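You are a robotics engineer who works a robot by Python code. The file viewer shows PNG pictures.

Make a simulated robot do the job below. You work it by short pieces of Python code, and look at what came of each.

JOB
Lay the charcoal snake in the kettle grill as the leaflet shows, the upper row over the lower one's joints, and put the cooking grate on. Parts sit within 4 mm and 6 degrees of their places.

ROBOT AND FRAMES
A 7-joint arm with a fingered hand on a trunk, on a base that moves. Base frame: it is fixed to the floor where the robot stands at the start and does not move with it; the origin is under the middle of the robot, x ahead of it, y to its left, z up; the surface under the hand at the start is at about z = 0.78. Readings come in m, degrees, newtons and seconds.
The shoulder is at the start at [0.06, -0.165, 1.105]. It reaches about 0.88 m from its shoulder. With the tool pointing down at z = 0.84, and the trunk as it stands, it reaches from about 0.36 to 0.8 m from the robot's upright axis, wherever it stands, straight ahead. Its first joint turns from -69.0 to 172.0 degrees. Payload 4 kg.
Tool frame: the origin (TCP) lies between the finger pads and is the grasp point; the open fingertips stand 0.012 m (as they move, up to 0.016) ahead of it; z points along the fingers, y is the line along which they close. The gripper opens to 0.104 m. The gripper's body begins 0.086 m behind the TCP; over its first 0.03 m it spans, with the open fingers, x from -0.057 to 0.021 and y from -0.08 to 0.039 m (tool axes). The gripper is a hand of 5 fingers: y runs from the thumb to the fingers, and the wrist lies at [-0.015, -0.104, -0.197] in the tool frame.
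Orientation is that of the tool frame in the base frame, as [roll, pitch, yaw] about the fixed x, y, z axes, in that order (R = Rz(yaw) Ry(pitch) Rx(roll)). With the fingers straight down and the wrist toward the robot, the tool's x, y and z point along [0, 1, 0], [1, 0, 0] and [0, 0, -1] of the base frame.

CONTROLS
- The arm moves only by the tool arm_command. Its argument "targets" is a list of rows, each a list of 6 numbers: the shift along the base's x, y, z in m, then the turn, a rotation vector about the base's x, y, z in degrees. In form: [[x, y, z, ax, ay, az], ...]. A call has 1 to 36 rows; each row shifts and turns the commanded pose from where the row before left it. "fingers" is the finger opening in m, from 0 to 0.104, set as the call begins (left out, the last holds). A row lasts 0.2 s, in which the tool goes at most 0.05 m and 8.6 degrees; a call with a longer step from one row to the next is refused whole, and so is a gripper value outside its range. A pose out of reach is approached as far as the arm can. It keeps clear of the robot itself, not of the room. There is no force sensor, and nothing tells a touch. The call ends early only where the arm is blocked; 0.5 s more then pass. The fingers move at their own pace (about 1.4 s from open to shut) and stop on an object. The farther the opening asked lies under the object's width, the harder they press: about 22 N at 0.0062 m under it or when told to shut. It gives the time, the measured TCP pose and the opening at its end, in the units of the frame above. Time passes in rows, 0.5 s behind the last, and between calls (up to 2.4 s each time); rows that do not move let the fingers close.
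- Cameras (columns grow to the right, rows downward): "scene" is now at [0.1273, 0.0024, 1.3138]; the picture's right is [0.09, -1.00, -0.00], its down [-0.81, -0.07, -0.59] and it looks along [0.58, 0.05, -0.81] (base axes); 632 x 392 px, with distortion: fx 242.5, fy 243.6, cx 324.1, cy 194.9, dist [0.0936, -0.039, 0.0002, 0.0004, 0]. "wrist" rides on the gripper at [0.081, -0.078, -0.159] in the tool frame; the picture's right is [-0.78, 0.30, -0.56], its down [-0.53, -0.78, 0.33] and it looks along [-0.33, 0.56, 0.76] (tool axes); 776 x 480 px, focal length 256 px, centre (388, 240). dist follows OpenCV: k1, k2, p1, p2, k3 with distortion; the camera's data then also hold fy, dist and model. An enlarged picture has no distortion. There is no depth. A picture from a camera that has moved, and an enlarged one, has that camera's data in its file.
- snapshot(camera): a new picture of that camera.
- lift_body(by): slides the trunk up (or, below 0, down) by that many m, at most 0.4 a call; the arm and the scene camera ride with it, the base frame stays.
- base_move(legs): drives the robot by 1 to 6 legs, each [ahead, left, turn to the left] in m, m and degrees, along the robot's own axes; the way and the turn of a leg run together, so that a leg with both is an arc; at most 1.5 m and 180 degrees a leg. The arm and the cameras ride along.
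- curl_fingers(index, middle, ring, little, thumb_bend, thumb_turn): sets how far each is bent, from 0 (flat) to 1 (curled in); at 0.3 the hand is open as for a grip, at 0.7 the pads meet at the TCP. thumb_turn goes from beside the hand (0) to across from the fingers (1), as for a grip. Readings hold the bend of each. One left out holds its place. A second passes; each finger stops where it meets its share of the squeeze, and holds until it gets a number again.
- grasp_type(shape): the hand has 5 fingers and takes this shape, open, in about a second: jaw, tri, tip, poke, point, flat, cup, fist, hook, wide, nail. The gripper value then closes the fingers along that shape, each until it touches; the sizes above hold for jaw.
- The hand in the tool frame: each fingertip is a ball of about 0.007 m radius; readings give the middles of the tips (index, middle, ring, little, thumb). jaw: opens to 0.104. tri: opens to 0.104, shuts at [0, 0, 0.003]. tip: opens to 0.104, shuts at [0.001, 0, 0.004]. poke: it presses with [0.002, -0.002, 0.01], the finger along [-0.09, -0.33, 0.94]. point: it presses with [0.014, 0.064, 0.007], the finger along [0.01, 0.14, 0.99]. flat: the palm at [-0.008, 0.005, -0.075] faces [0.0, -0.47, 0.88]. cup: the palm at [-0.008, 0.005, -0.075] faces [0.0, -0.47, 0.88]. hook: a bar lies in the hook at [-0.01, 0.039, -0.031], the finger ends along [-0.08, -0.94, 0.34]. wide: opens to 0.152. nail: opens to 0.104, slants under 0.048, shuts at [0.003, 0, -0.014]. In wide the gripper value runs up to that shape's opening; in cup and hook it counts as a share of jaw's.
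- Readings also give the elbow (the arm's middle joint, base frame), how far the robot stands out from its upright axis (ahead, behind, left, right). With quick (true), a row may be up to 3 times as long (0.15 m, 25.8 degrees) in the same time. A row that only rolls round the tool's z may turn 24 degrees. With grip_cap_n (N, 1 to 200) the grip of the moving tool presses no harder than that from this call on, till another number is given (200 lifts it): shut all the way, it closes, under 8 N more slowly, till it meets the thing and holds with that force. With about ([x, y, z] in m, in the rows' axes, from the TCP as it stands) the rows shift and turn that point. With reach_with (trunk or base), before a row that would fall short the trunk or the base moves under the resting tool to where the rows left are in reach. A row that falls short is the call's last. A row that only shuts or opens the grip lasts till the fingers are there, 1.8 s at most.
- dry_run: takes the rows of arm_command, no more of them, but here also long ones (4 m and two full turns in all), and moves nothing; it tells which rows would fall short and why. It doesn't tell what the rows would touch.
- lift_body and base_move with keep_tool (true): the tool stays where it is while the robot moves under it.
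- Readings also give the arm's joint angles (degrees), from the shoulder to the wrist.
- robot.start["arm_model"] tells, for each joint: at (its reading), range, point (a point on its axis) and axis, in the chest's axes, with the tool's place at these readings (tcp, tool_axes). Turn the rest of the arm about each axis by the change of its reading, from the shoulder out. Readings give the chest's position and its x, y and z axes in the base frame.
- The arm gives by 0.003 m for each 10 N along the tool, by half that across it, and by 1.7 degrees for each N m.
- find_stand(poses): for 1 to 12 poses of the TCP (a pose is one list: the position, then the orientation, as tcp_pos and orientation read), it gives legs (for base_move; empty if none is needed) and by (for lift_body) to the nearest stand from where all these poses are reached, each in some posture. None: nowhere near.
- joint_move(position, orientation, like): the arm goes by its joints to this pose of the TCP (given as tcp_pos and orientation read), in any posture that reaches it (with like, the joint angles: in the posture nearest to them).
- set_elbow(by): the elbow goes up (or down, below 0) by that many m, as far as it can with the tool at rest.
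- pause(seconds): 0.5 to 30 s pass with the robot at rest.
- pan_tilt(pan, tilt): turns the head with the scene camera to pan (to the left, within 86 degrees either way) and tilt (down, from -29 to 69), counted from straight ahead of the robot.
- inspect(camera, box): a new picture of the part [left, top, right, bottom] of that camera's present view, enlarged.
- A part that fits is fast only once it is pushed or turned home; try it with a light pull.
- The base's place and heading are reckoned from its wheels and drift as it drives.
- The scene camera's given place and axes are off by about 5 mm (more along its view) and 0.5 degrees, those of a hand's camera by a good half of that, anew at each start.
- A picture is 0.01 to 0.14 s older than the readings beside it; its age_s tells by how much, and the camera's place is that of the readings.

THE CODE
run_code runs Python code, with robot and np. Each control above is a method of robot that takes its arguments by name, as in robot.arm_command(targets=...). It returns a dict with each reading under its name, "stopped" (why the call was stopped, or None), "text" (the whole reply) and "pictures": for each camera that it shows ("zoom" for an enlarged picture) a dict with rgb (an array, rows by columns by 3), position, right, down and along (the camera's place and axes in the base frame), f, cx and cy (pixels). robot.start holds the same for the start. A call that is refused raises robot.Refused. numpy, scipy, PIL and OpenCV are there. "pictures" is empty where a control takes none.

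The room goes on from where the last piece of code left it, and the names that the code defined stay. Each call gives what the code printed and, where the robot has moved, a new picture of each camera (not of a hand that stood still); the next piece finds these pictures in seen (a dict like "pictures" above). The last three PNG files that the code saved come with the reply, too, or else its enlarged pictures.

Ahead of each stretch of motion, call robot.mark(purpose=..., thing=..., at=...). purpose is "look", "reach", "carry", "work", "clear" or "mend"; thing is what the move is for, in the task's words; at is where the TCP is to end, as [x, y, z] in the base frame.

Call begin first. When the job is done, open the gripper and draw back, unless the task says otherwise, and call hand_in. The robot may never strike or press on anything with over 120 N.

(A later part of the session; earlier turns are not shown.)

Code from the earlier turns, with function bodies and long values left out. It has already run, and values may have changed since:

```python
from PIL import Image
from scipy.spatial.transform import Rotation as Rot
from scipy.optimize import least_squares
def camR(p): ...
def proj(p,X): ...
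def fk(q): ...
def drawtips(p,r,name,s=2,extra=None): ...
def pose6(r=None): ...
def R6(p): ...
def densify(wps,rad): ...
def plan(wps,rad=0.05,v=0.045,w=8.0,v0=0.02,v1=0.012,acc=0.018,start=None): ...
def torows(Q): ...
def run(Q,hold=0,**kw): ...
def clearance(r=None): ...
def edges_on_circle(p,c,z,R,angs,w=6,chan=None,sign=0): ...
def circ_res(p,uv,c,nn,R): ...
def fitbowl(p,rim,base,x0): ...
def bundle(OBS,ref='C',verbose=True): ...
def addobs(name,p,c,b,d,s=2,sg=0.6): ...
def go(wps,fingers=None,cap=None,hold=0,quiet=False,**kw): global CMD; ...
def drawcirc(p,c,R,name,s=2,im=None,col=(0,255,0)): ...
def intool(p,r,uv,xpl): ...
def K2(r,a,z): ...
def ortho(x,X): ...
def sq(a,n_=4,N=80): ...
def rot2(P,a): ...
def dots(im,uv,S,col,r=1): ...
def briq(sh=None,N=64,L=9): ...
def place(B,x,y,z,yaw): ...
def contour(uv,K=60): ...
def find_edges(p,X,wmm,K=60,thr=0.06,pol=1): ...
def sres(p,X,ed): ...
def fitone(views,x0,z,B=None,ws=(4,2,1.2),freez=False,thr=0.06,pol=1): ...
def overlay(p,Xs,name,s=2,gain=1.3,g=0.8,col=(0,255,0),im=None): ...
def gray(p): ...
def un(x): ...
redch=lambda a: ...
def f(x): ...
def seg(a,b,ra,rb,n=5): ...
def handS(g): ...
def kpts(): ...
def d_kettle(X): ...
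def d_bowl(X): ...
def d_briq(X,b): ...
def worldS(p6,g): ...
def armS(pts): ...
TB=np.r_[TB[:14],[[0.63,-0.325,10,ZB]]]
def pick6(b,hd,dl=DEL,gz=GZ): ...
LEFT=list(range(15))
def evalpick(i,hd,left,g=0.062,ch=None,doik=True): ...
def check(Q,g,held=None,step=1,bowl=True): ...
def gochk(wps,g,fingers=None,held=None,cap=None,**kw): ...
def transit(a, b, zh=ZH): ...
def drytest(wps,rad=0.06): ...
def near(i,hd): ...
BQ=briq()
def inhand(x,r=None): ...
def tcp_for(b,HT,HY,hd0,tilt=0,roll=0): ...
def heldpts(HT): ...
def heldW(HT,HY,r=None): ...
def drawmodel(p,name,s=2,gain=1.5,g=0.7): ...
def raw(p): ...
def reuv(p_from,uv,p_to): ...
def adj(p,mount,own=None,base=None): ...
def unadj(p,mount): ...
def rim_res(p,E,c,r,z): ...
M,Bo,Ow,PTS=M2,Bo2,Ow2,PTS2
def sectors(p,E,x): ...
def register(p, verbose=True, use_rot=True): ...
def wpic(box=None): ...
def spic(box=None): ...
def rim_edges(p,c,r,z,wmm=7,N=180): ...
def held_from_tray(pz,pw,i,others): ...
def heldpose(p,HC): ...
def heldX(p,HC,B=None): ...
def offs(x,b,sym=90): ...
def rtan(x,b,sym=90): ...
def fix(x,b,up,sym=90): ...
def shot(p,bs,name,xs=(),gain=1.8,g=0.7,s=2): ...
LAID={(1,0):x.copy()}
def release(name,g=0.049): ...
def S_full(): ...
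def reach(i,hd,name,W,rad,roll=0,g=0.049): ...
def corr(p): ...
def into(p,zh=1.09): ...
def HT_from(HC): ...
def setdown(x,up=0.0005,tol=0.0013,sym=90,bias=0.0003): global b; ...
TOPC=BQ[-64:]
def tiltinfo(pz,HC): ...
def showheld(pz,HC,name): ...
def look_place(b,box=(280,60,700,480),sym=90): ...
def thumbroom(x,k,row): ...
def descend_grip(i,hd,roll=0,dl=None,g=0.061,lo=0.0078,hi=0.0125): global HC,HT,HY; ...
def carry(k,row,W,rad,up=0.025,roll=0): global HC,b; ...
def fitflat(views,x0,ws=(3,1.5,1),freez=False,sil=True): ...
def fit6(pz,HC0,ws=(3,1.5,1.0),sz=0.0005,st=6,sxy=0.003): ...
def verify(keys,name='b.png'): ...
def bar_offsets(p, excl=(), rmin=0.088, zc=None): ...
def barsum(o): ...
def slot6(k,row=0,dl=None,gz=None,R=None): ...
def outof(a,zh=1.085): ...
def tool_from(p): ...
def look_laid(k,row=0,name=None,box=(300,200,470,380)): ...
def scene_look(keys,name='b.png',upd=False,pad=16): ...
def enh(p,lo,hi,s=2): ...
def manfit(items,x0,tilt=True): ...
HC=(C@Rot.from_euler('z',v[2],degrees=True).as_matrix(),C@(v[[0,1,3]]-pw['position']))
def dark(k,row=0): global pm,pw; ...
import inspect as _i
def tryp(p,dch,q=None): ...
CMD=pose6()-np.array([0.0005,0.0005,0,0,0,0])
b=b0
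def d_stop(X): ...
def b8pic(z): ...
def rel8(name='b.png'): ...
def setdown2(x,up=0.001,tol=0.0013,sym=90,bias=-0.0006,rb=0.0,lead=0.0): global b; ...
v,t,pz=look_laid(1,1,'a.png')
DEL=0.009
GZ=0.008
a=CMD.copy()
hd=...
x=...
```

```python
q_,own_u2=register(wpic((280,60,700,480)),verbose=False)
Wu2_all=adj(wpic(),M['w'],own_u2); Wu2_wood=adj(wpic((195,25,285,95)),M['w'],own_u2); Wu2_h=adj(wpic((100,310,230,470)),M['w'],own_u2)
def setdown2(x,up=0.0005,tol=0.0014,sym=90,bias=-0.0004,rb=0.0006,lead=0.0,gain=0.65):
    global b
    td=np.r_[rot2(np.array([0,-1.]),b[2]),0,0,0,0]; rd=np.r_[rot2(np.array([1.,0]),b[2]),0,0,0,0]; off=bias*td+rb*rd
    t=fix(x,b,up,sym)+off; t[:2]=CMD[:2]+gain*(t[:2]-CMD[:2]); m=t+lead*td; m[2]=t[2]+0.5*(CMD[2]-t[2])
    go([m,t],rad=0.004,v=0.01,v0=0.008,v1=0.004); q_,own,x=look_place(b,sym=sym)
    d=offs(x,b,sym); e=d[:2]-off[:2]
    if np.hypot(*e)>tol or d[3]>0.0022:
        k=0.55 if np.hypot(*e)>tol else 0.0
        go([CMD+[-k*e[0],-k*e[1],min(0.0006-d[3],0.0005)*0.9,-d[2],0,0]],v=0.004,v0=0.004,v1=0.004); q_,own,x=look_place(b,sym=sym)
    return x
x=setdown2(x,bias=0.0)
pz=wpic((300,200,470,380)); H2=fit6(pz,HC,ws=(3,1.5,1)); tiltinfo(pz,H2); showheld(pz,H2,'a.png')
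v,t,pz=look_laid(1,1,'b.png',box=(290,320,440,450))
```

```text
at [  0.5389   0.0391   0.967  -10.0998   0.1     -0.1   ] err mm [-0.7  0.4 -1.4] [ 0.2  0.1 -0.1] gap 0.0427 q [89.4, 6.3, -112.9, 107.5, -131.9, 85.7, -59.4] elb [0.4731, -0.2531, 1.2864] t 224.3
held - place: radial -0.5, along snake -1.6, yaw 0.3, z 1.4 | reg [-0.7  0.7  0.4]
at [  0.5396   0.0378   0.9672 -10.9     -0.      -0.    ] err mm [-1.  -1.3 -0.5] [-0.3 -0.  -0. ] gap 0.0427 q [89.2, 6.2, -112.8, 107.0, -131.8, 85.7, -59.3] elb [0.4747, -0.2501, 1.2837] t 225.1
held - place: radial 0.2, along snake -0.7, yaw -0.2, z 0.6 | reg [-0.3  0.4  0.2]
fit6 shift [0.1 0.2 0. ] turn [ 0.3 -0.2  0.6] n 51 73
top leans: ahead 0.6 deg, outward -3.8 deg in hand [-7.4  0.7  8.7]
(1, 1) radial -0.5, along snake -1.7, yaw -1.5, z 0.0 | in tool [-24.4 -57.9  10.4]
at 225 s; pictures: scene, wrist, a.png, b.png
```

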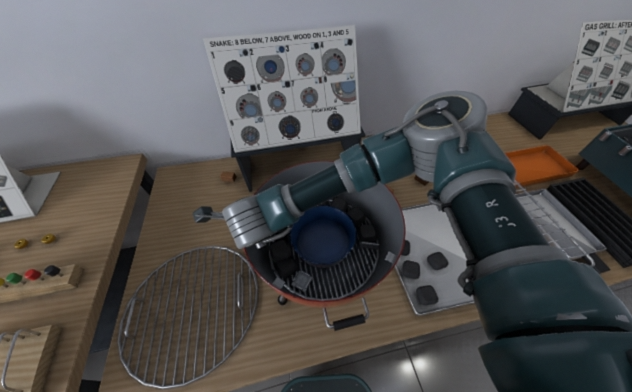

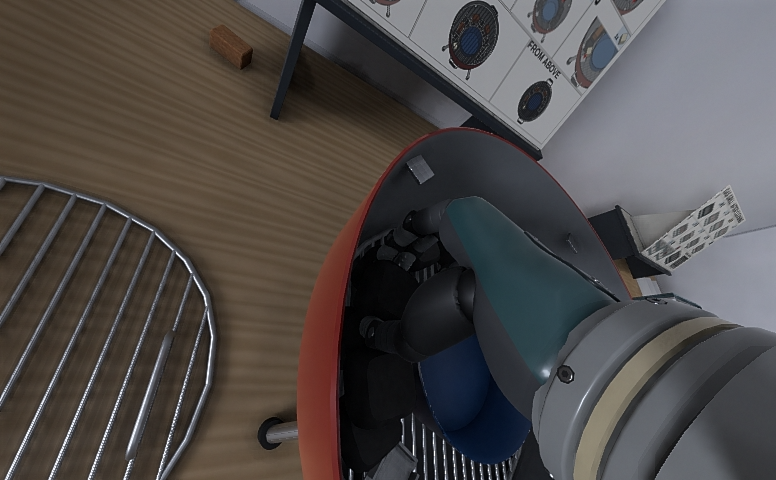

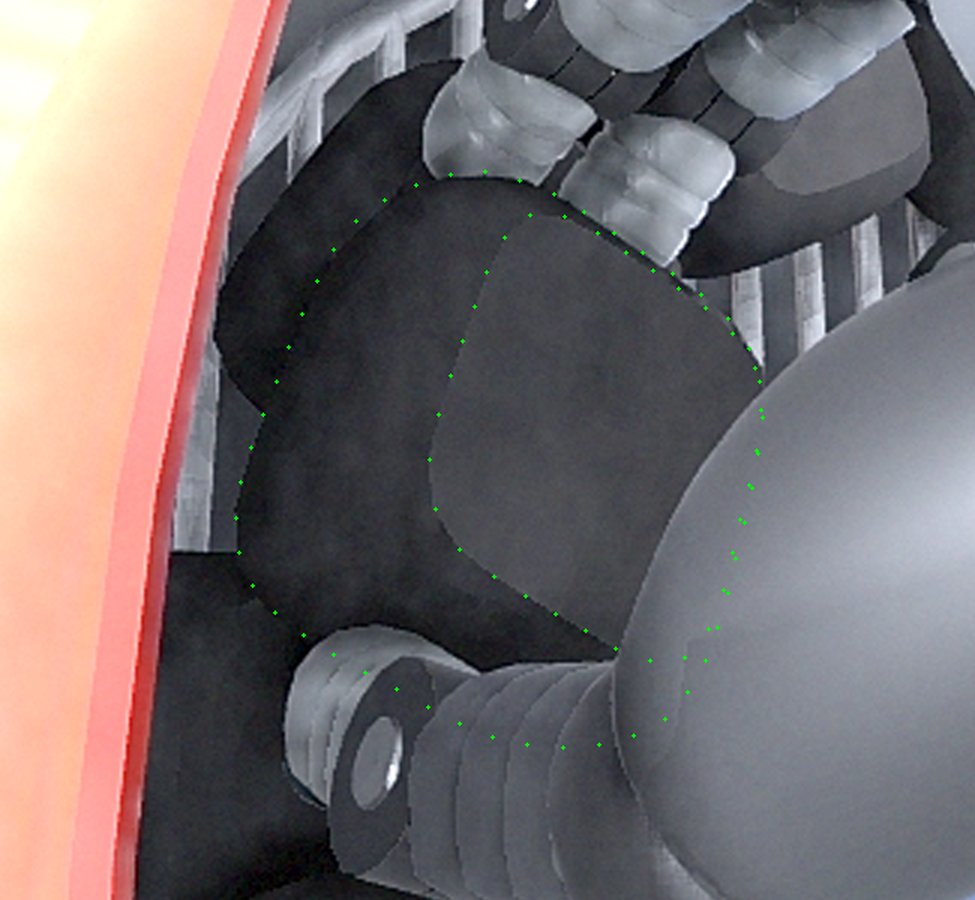

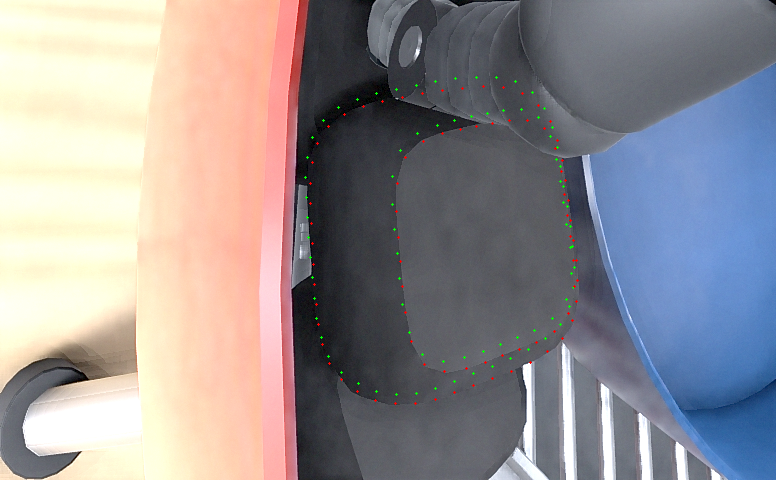

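```python
LAID[2,1]=slot6(2,1)[0].copy()
release('briquette 2 of the upper row',0.0485)
v,t,pz=look_laid(2,1,'a.png'); LAID[2,1]=v
v,t,pz=look_laid(1,1,box=(290,320,440,450))
DEL=0.0095
for i,h in ((8,-163),(8,-73)): print(i,h,np.round(np.array(evalpick(i,near(i,h),LEFT))*1e3))
a=CMD.copy()
for i,h in ((8,17),(8,-163)):
    p_=pick6(TB[i],near(i,h),DEL,GZ)
    print(i,h,drytest(outof(a,1.10)+[[0.58,-0.25,1.10,0.5*(a[3]+h)-10,0,0],np.r_[p_[:2],1.0,p_[3],0,0],p_],rad=[0.006,0.03,0.05,0.1,0.1]))
```

```text
released 0.048 [[0.0092, 0.0311, 0.0038], [-0.0088, 0.0312, 0.0043], [0.0, -0.0326, 0.0029]]
(2, 1) radial -1.1, along snake -0.4, yaw -1.1, z 0.0 | in tool [-8.1  0.9 10.6]
(1, 1) radial -0.5, along snake -1.8, yaw -0.4, z 0.0 | in tool [-24.5 -57.8  10.5]
8 -163 [45. 64.]
8 -73 [13.  2.]
8 17 every row is in reach
8 -163 every row is in reach
at 226 s; pictures: scene, wrist, a.png
```

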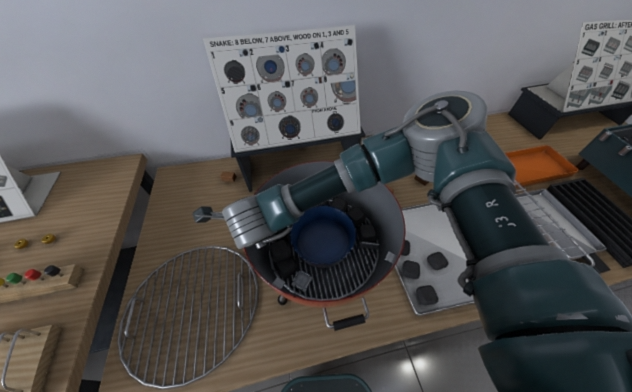

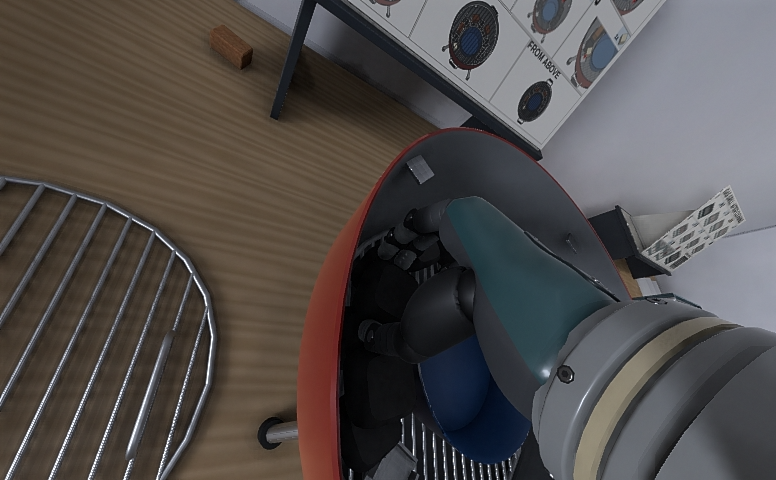

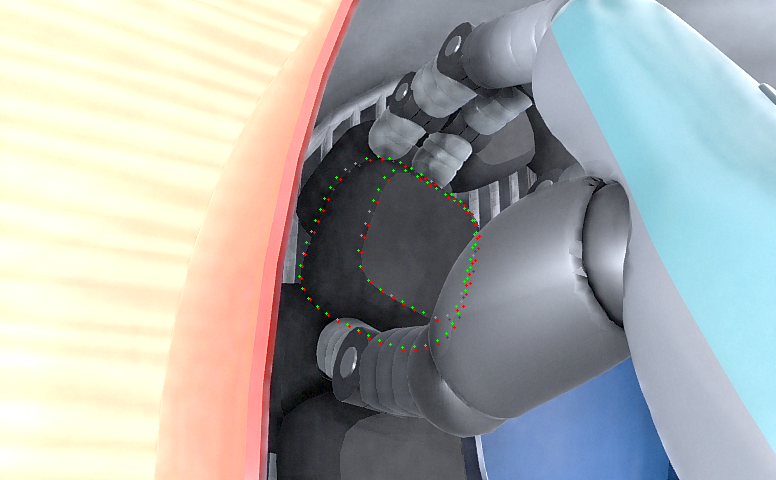

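```python
hd=reach(8,-163,'briquette 3 of the upper row',lambda a,p:outof(a,1.10)+[[0.57,-0.25,1.10,-100,0,0],np.r_[p[:2],1.03,p[3]+8,0,0]],[0.006,0.03,0.05,0.1,0.1])
verify([(1,1),(2,1)])
```

```text
rows 27 ik 0 hand 11 arm 82 held 1000 bowl 28 | every row is in reach | q [  78.   49. -119.   73.  -82.   88.    6.]
at [   0.5015   -0.4328    0.8426 -163.4984    0.3      -0.3   ] err mm [-1.2  0.1 -2.9] [-0.   0.3 -0.3] gap 0.0474 q [83.5, 48.3, -126.4, 75.6, -77.6, 85.9, 6.9] elb [0.3667, -0.4735, 1.2468] t 232.0
(1, 1) radial -0.7, along snake -0.5, yaw -0.4, z 0.0
(2, 1) radial -0.9, along snake 0.3, yaw -0.6, z 0.0
at 232 s; pictures: scene, wrist, b.png
```

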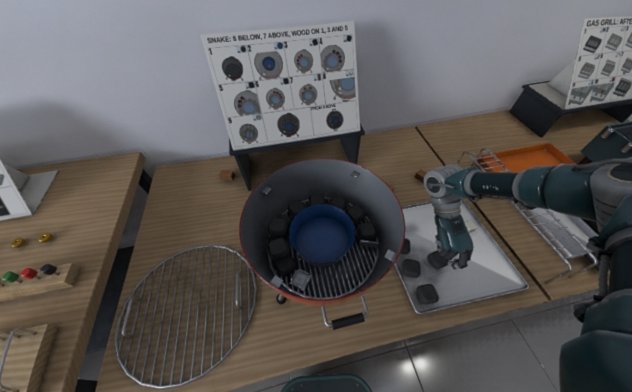

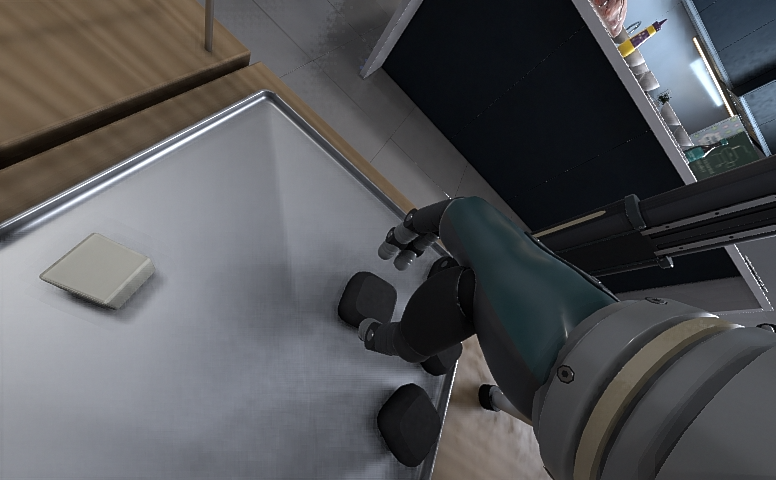

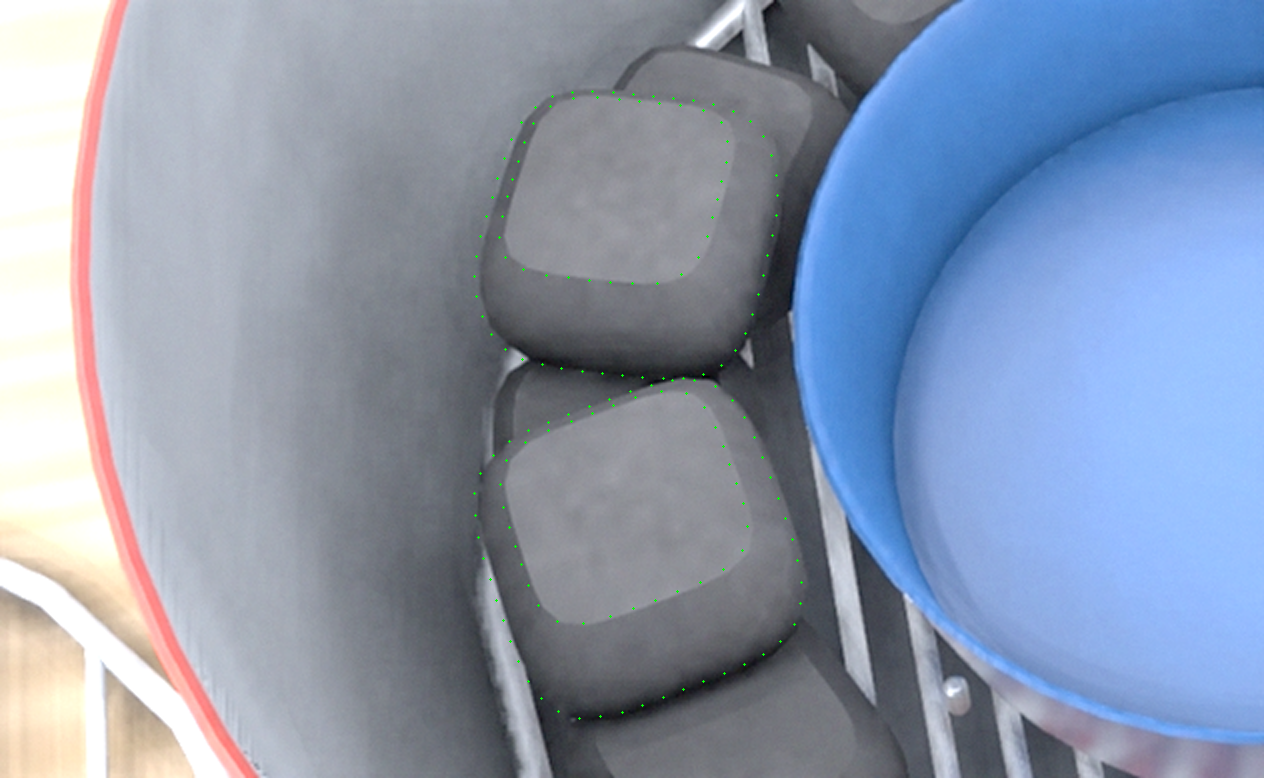

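```python
Wd_cube=wpic((20,215,180,325)); Wd_all=wpic()
descend_grip(8,hd,g=0.061,lo=0.0072,hi=0.012)
x=carry(3,1,lambda a,p:[np.r_[a[:2],1.08,a[3],0,0],[0.58,-0.22,1.10,-95,0,0]]+into(p,1.10),[0.14,0.10,0.06,0.03],up=0.02)
```

```text
dz [1.4] fit 50 50 [-2.7  1.3  0.5  1.4]
at [   0.499    -0.4301    0.8069 -163.3984    0.3      -0.3   ] err mm [-1.9  1.2 -1. ] [ 0.1  0.3 -0.3] gap 0.0603 q [75.4, 45.5, -122.2, 69.3, -79.8, 83.6, 5.4] elb [0.3727, -0.4602, 1.2236] t 233.1
  dz [0.5] fit 38 41 [-4.9  0.8  0.3  0.5]
 before closing: outward 8.3 ahead 1.1 below 10.2
at [   0.4984   -0.4315    0.8053 -163.4984    0.3      -0.3   ] err mm [-2.3  1.2 -0.3] [-0.   0.3 -0.3] gap 0.0603 q [75.0, 45.4, -122.2, 68.6, -79.8, 83.4, 5.0] elb [0.3711, -0.4584, 1.2226] t 233.5
  dz [] fit 38 40 [-5.4 -0.4  0.  -0.8]
gap 0.0432 [[0.0093, 0.0282, 0.0037], [-0.0097, 0.0293, 0.0032], [0.0003, -0.0304, 0.0028]]
fit6 shift [-0.6 -0.   0. ] turn [-2.   0.1 -2.1] n 45 73
top leans: ahead -0.7 deg, outward -1.9 deg in hand [-10.7   1.3   8. ]
in hand [-10.7   1.3   8. ] -2.1
rows 25 ik 0 hand 24 arm 82 held 19 bowl 37 | every row is in reach | q [  98.   -1. -120.   91. -111.   85.  -46.]
at [  0.5999   0.0154   0.9834 -38.3997   0.2     -0.1   ] err mm [ 0.8  0.  -2.6] [-0.3  0.2 -0.1] gap 0.0431 q [97.8, -0.3, -118.6, 91.9, -111.6, 86.2, -45.2] elb [0.4733, -0.2128, 1.3298] t 240.3
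0.0431 [0.0791, -0.0623, 1.296]
fit6 shift [ 0.5 -0.3 -0. ] turn [ 2.1 -2.7  3.4] n 39 64
top leans: ahead -1.2 deg, outward -5.3 deg in hand [-10.6   1.9   8. ]
held - place: radial 1.4, along snake 0.3, yaw 3.1, z 16.2 | reg [ 0.1  0.2 -0.7]
thumb room 1.8 kettle 17.0 bowl 30.0
neighbour by hand camera: radial -0.9, along snake -0.4, yaw -1.5, z 0.0
at 240 s; pictures: scene, wrist, c.png, a.png, b.png
```

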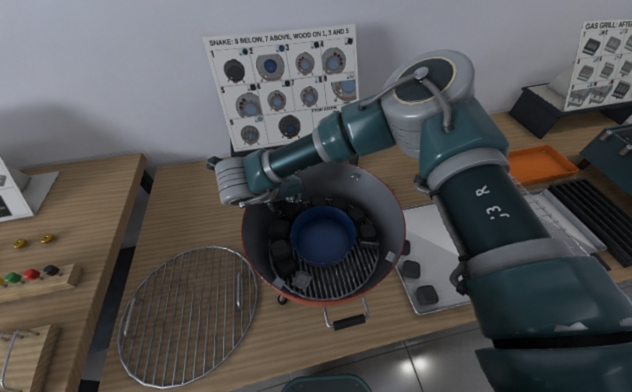

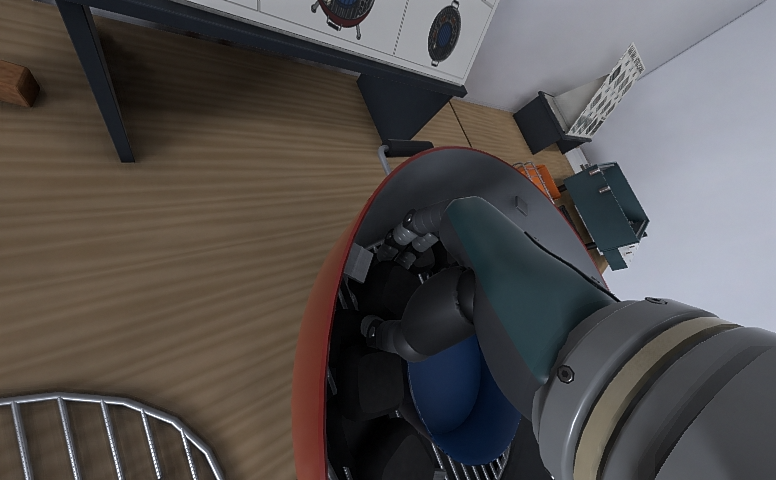

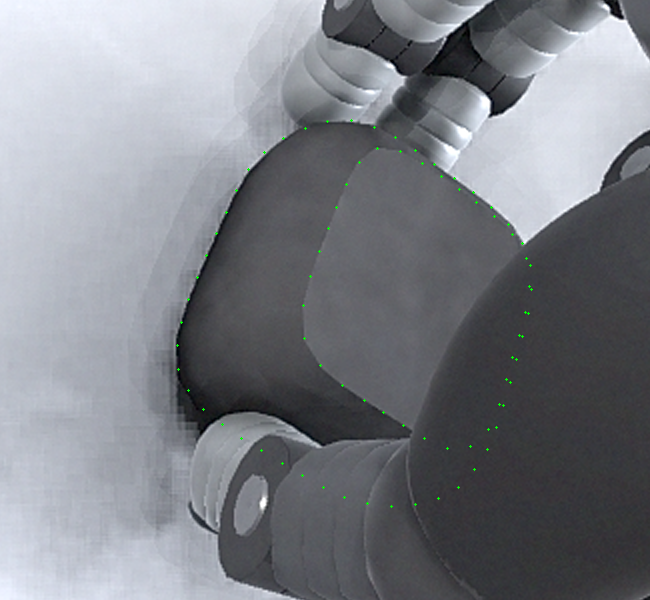

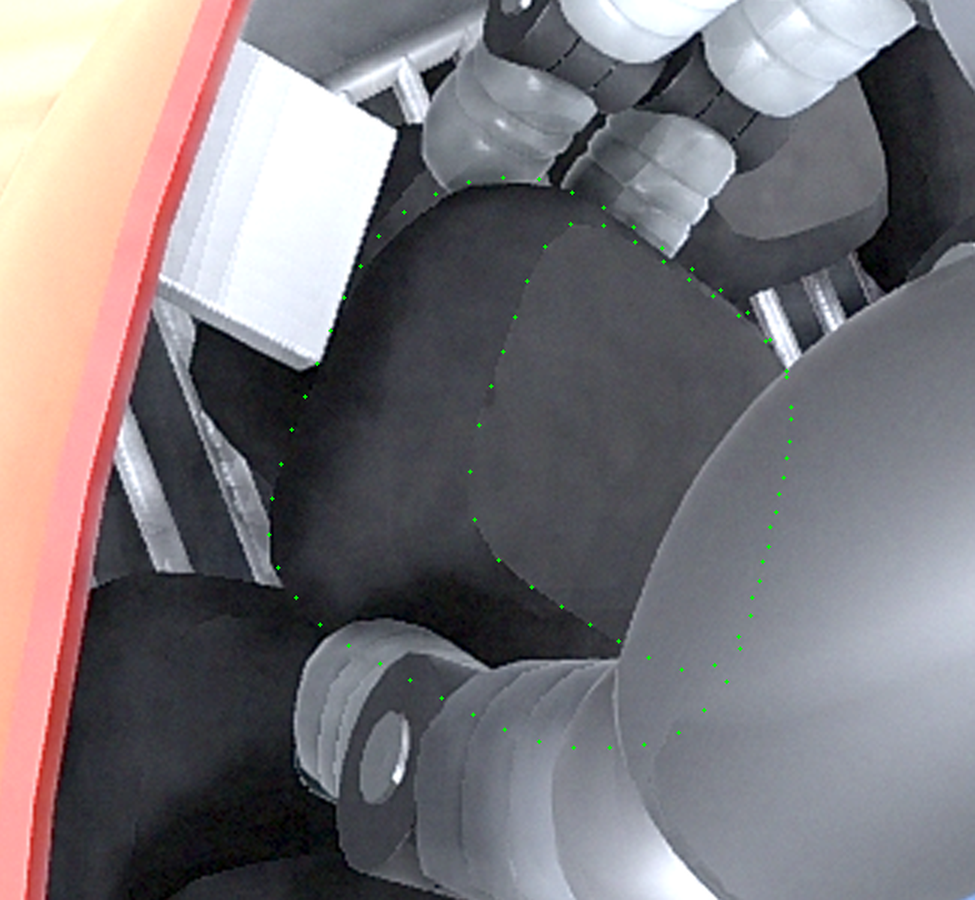

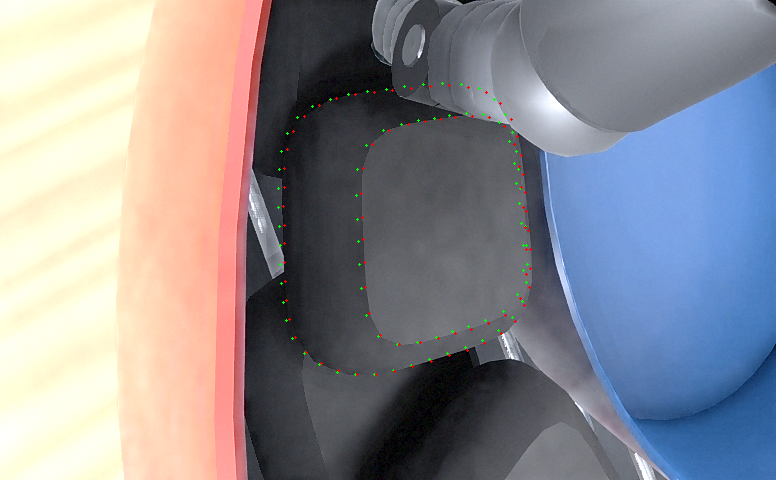

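```python
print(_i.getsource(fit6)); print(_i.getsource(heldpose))
pz=wpic((300,200,470,380))
def tweak(H,dyaw,dt):
    Rb,t=H; return (Rb@Rot.from_euler('z',dyaw,degrees=True).as_matrix(), t+Rb@np.array(dt))
for dy in (-5,-3):
    H2=fit6(pz,tweak(HC,dy,[0,0,0]),ws=(1.2,0.8,0.6)); tiltinfo(pz,H2); print(heldpose(pz,H2)[0][2]-b[2])
X=heldX(pz,H2); im=np.dstack([enh(pz,3,45)]*3).copy(); dots(im,contour(proj(pz,X),48)[0],1,(0,255,0),2); dots(im,proj(pz,X[-64::2]),1,(0,255,0),2); print(im.shape); Image.fromarray(im).save('a.png')
```

```text
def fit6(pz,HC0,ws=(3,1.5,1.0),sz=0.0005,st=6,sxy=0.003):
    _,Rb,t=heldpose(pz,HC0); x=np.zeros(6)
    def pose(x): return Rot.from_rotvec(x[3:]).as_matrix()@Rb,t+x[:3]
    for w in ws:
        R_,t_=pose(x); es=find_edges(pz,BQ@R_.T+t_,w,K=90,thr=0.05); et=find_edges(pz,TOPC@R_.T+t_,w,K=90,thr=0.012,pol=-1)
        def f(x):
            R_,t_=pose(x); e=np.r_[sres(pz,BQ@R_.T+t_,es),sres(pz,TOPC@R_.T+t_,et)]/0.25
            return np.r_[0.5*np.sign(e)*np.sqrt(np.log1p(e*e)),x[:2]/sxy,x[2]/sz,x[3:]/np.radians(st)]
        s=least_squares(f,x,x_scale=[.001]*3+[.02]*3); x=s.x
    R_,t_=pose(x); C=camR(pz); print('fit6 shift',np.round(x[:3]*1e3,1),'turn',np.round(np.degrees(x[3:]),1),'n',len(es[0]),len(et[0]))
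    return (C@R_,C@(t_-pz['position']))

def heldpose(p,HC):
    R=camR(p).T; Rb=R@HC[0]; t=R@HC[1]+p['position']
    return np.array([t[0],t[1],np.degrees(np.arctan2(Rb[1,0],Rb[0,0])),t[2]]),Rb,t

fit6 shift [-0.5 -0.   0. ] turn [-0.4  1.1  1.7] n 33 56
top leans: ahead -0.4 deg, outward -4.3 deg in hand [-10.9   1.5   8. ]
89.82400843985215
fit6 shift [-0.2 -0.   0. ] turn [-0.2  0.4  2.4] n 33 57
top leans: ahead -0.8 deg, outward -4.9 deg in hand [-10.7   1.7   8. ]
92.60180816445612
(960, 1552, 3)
at 240 s; pictures: a.png
```

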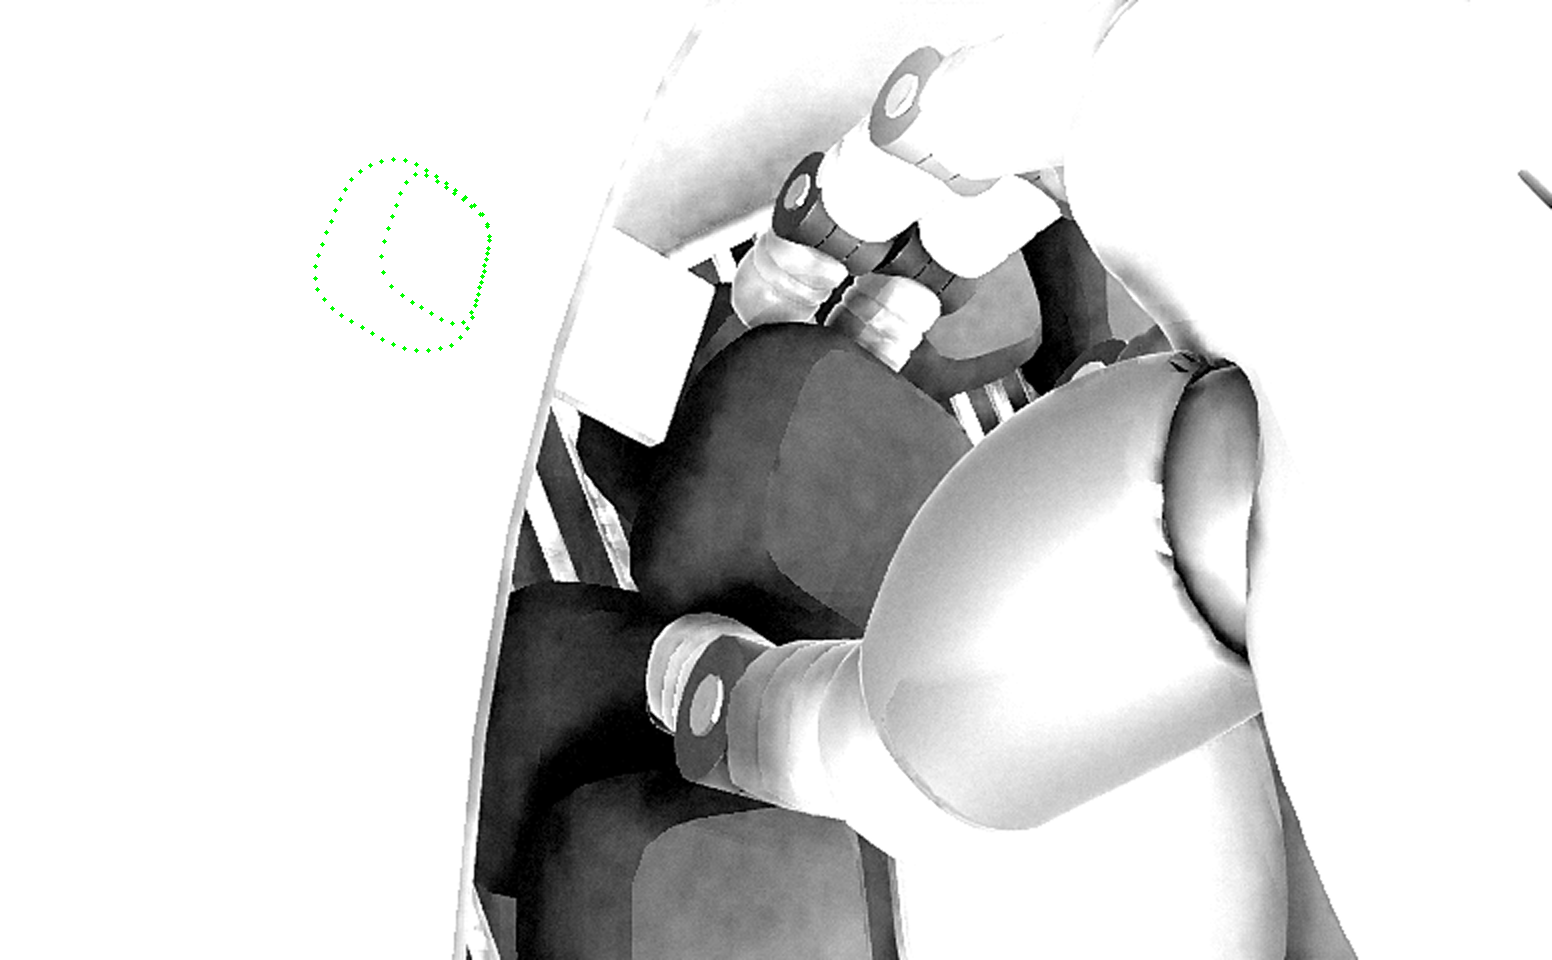

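```python
from scipy.spatial import ConvexHull
def pdist_poly(P,uv):
    h=uv[ConvexHull(uv).vertices]; A=h; B=np.roll(h,-1,0); d=B-A; n=np.c_[d[:,1],-d[:,0]]/np.linalg.norm(d,axis=1)[:,None]
    return ((P[:,None]-A[None])*n[None]).sum(2).max(1)
def man6(pz,HC0,sil,top,s=2):
    _,Rb,t=heldpose(pz,HC0); sil=np.array(sil,float)/s; top=np.array(top,float)/s
    def f(x):
        R_=Rot.from_rotvec(x[3:]).as_matrix()@Rb; t_=t+x[:3]
        return np.r_[pdist_poly(sil,proj(pz,BQ@R_.T+t_))/1.0,pdist_poly(top,proj(pz,TOPC@R_.T+t_))/1.0,x[:2]/0.003,x[2]/0.0005,x[3:]/np.radians(5)]
    s_=least_squares(f,np.zeros(6),x_scale=[.001]*3+[.02]*3); x=s_.x; print(np.round(s_.fun,1)); C=camR(pz)
    return (C@Rot.from_rotvec(x[3:]).as_matrix()@Rb,C@(t+x[:3]-pz['position']))
H2=man6(pz,HC,[(631,550),(636,578),(640,507),(700,372),(725,345),(760,326),(800,322),(828,327),(895,371),(930,397),(965,426)],[(835,350),(812,364),(795,400),(780,446),(768,500),(768,545),(785,574),(820,601),(855,622),(870,356)])
tiltinfo(pz,H2); HC=H2; q_,own,x=look_place(b)
X=heldX(pz,H2); im=np.dstack([enh(pz,3,45)]*3).copy(); dots(im,contour(proj(pz,X),48)[0],2,(0,255,0),1); dots(im,proj(pz,X[-64::2]),2,(0,255,0),1); Image.fromarray(im[200:800,500:1100]).resize((1000,1000)).save('a.png')
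```

```text
[ 0.5  0.   0.3 -0.7 -0.5  0.4 -0.9  0.7 -0.5 -0.6  0.7 -0.1  0.9  0.9  0.3 -1.6 -0.5  0.4  0.6  0.2  1.7 -0.3 -0.1  0.4 -0.1  0.4 -0.3]
top leans: ahead -0.0 deg, outward -3.6 deg in hand [-11.3   1.4   7.8]
held - place: radial 0.2, along snake -0.4, yaw 1.5, z 17.1 | reg [ 0.2  0.1 -0.8]
at 240 s; pictures: a.png
```

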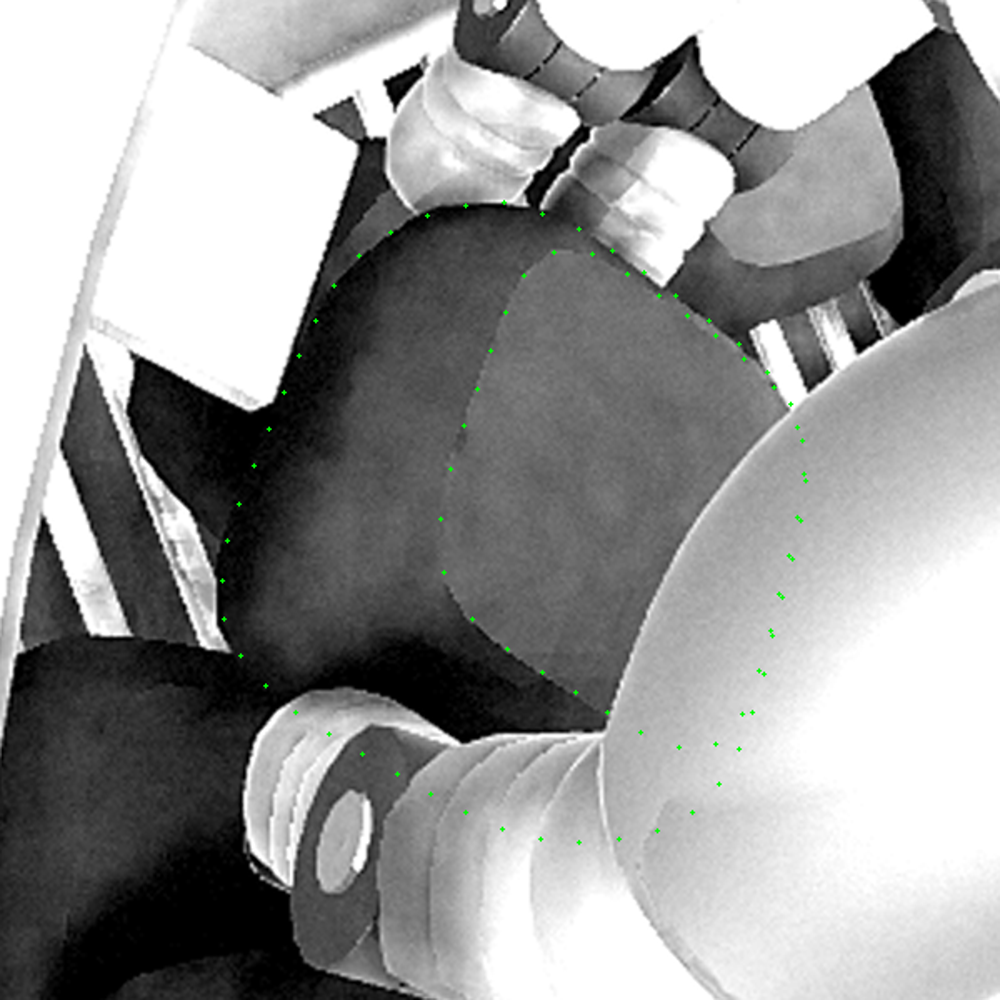

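```python
x[2]-=0.7
x=setdown2(x,bias=-0.0002,rb=0.001)
dark(3,1)
v,t,pz=look_laid(2,1,'b.png',box=(290,320,440,450))
```

```text
at [  0.5987   0.0177   0.9685 -38.8997   0.2     -0.1   ] err mm [-0.9  2.  -0.9] [ 0.1  0.2 -0.1] gap 0.0431 q [96.0, -1.1, -119.5, 90.4, -112.5, 85.6, -44.5] elb [0.4734, -0.2088, 1.319] t 241.3
held - place: radial 1.3, along snake -0.5, yaw 0.9, z 1.4 | reg [-0.8  0.7 -0.5]
(2, 1) radial -0.9, along snake 0.0, yaw -1.5, z 0.0 | in tool [-26.7 -55.9  10. ]
at 241 s; pictures: scene, wrist, a.png, b.png
```

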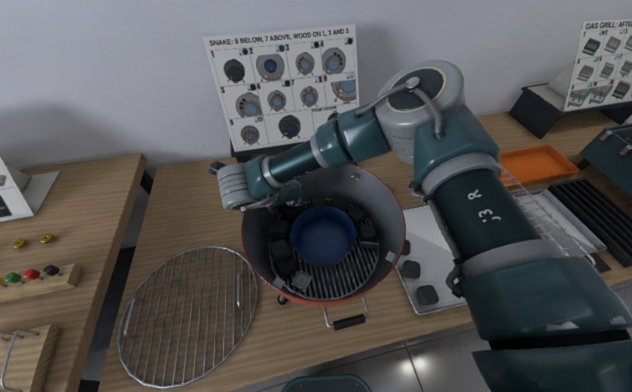

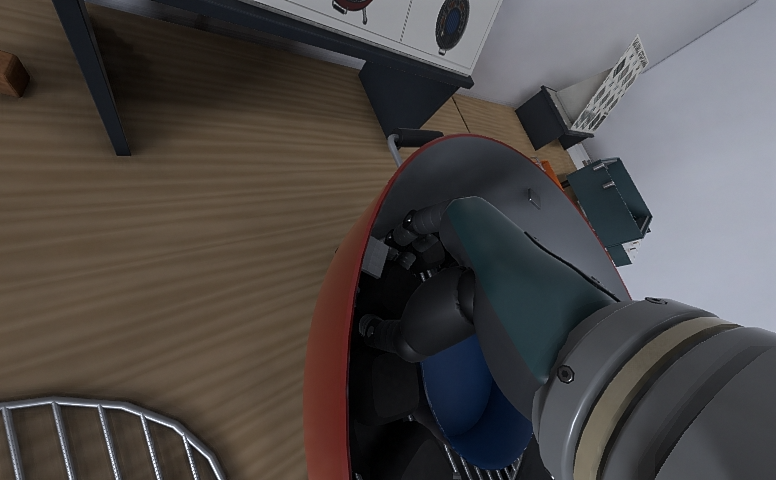

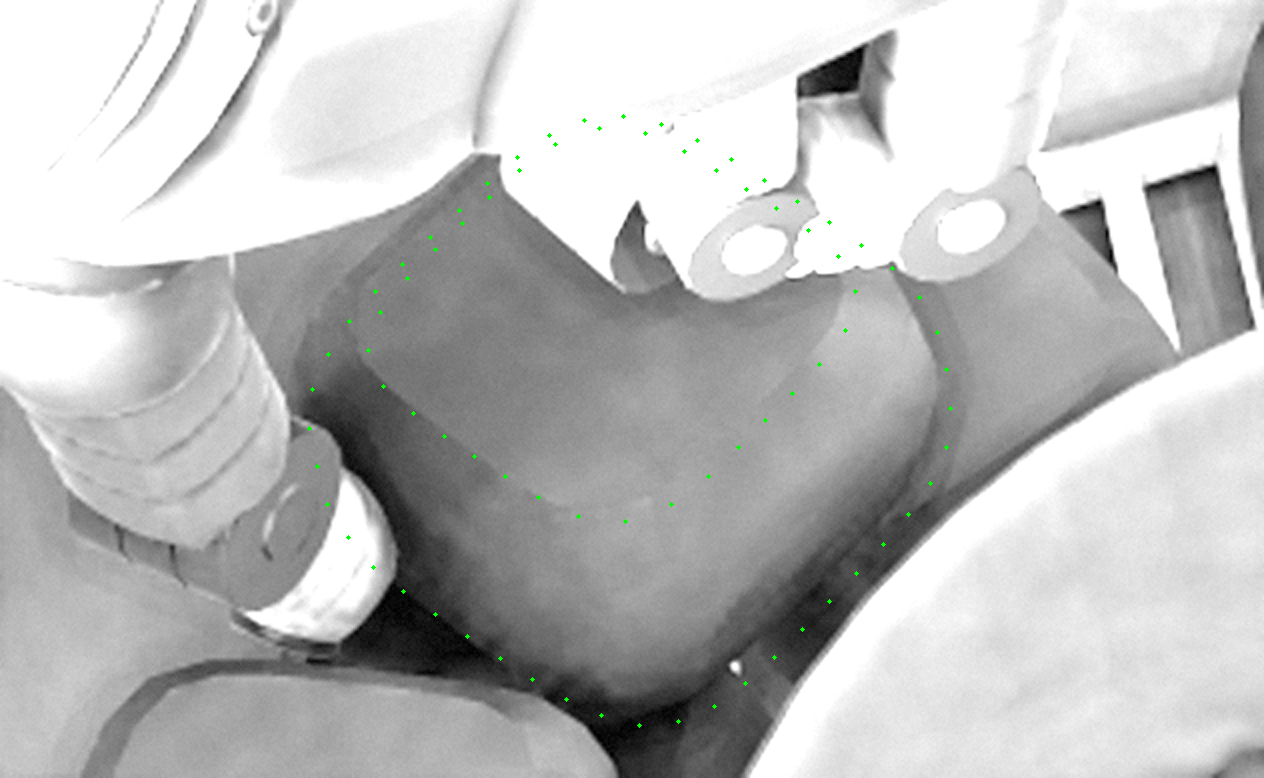

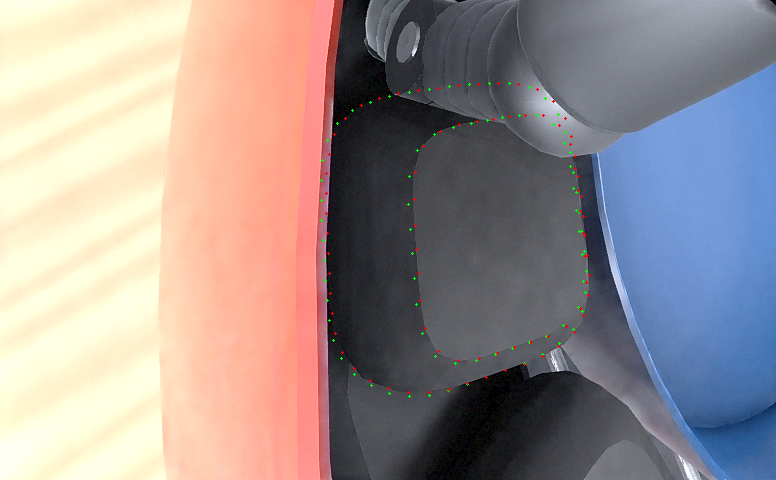

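```python
LAID[3,1]=slot6(3,1)[0].copy()
release('briquette 3 of the upper row',0.049)
xs=scene_look([(2,1),(3,1)],upd=True)
a=CMD.copy()
for i,h in ((13,-173),(9,-197),(7,-196)):
    p_=pick6(TB[i],near(i,h),DEL,GZ)
    print(i,h,np.round(np.array(evalpick(i,near(i,h),LEFT))*1e3))
    for W in ([[0.56,-0.25,1.10,-120,0,0],np.r_[p_[:2]+[0,-0.03],1.06,p_[3]+3,0,0],np.r_[p_[:2],0.93,p_[3],0,0],p_],):
        check(plan(outof(a,1.10)+W,start=CMD,rad=[0.006,0.03,0.05,0.1,0.08,0.05]),0.061)
```

```text
released 0.0481 [[0.0091, 0.0312, 0.0042], [-0.0086, 0.031, 0.004], [0.0003, -0.0324, 0.0029]]
(2, 1) radial -1.0, along snake 0.3, yaw -0.6, z 0.0
(3, 1) radial 1.3, along snake -1.2, yaw -4.1, z -0.0
13 -173 [4. 8.]
rows 27 ik 0 hand 12 arm 25 held 1000 bowl 34 | every row is in reach | q [  72.   55. -120.   92.  -83.   78.   28.]
9 -197 [ 3. 19.]
rows 29 ik 0 hand 18 arm 52 held 1000 bowl 34 | every row is in reach | q [  71.   48. -115.   75.  -66.   78.   34.]
7 -196 [-2.  7.]
rows 29 ik 0 hand 17 arm 60 held 1000 bowl 34 | every row is in reach | q [  71.   36. -114.   54.  -62.   85.   26.]
at 242 s; pictures: scene, wrist, b.png
```

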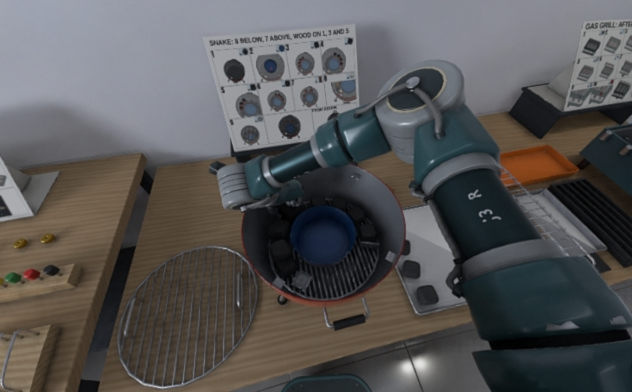

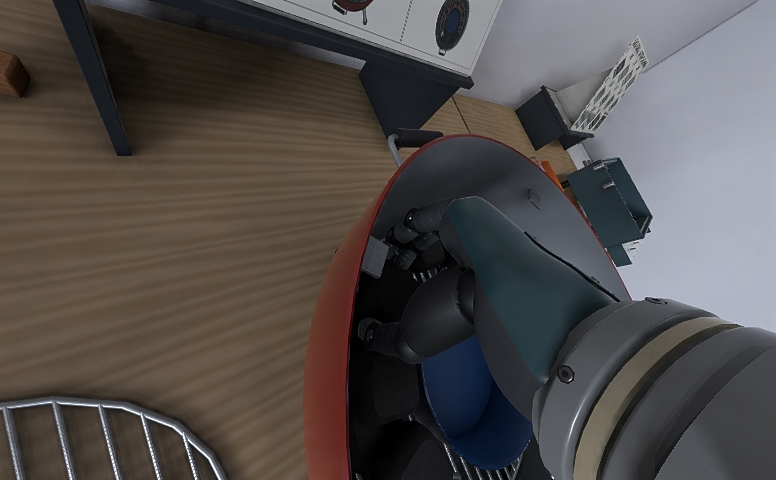

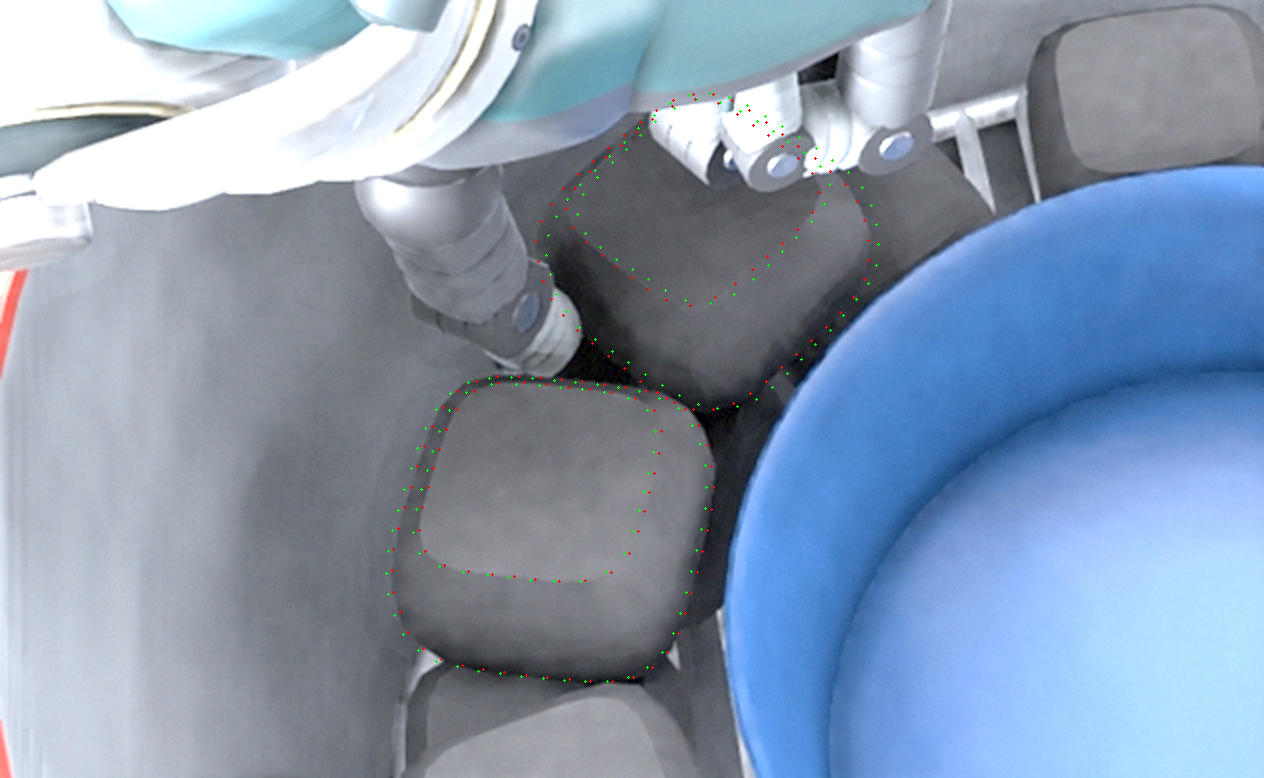

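```python
Sq,own_s=register(spic((240,160,405,315)),verbose=False); uv=proj(S_full(),b[[0,1,3]])[0]
pm=adj(spic([float(v) for v in (uv[0]-14,uv[1]-12,uv[0]+14,uv[1]+10)]),M['s'],own_s); vs=fitflat([pm],LAID[3,1],ws=(2,1,0.7)); print('head',rtan(vs,b))
X=place(BQ,*vs[[0,1,3,2]]); im=np.dstack([enh(pm,8,50)]*3).copy(); dots(im,contour(proj(pm,X),48)[0],2,(0,255,0),2); dots(im,proj(pm,X[-64::2]),2,(0,255,0),2); Image.fromarray(im).save('a.png')
q_,own=register(wpic((280,60,700,480)),verbose=False); pz=adj(wpic((330,225,450,345)),M['w'],own); vw=fitflat([pz],vs,ws=(2,1,0.7)); print('wrist',rtan(vw,b))
X=place(BQ,*vw[[0,1,3,2]]); im=np.dstack([enh(pz,3,45)]*3).copy(); dots(im,contour(proj(pz,X),48)[0],2,(0,255,0),1); dots(im,proj(pz,X[-64::2]),2,(0,255,0),1); Image.fromarray(im[150:850,400:1150]).save('b.png')
print('both',rtan(fitflat([pz,pm],vs,ws=(2,1,0.7)),b))
```

```text
head radial 1.2, along snake -1.1, yaw -5.0, z -0.0
wrist radial 1.3, along snake -1.0, yaw -5.2, z 0.0
both radial 1.2, along snake -1.0, yaw -5.2, z -0.0
at 242 s; pictures: a.png, b.png
```

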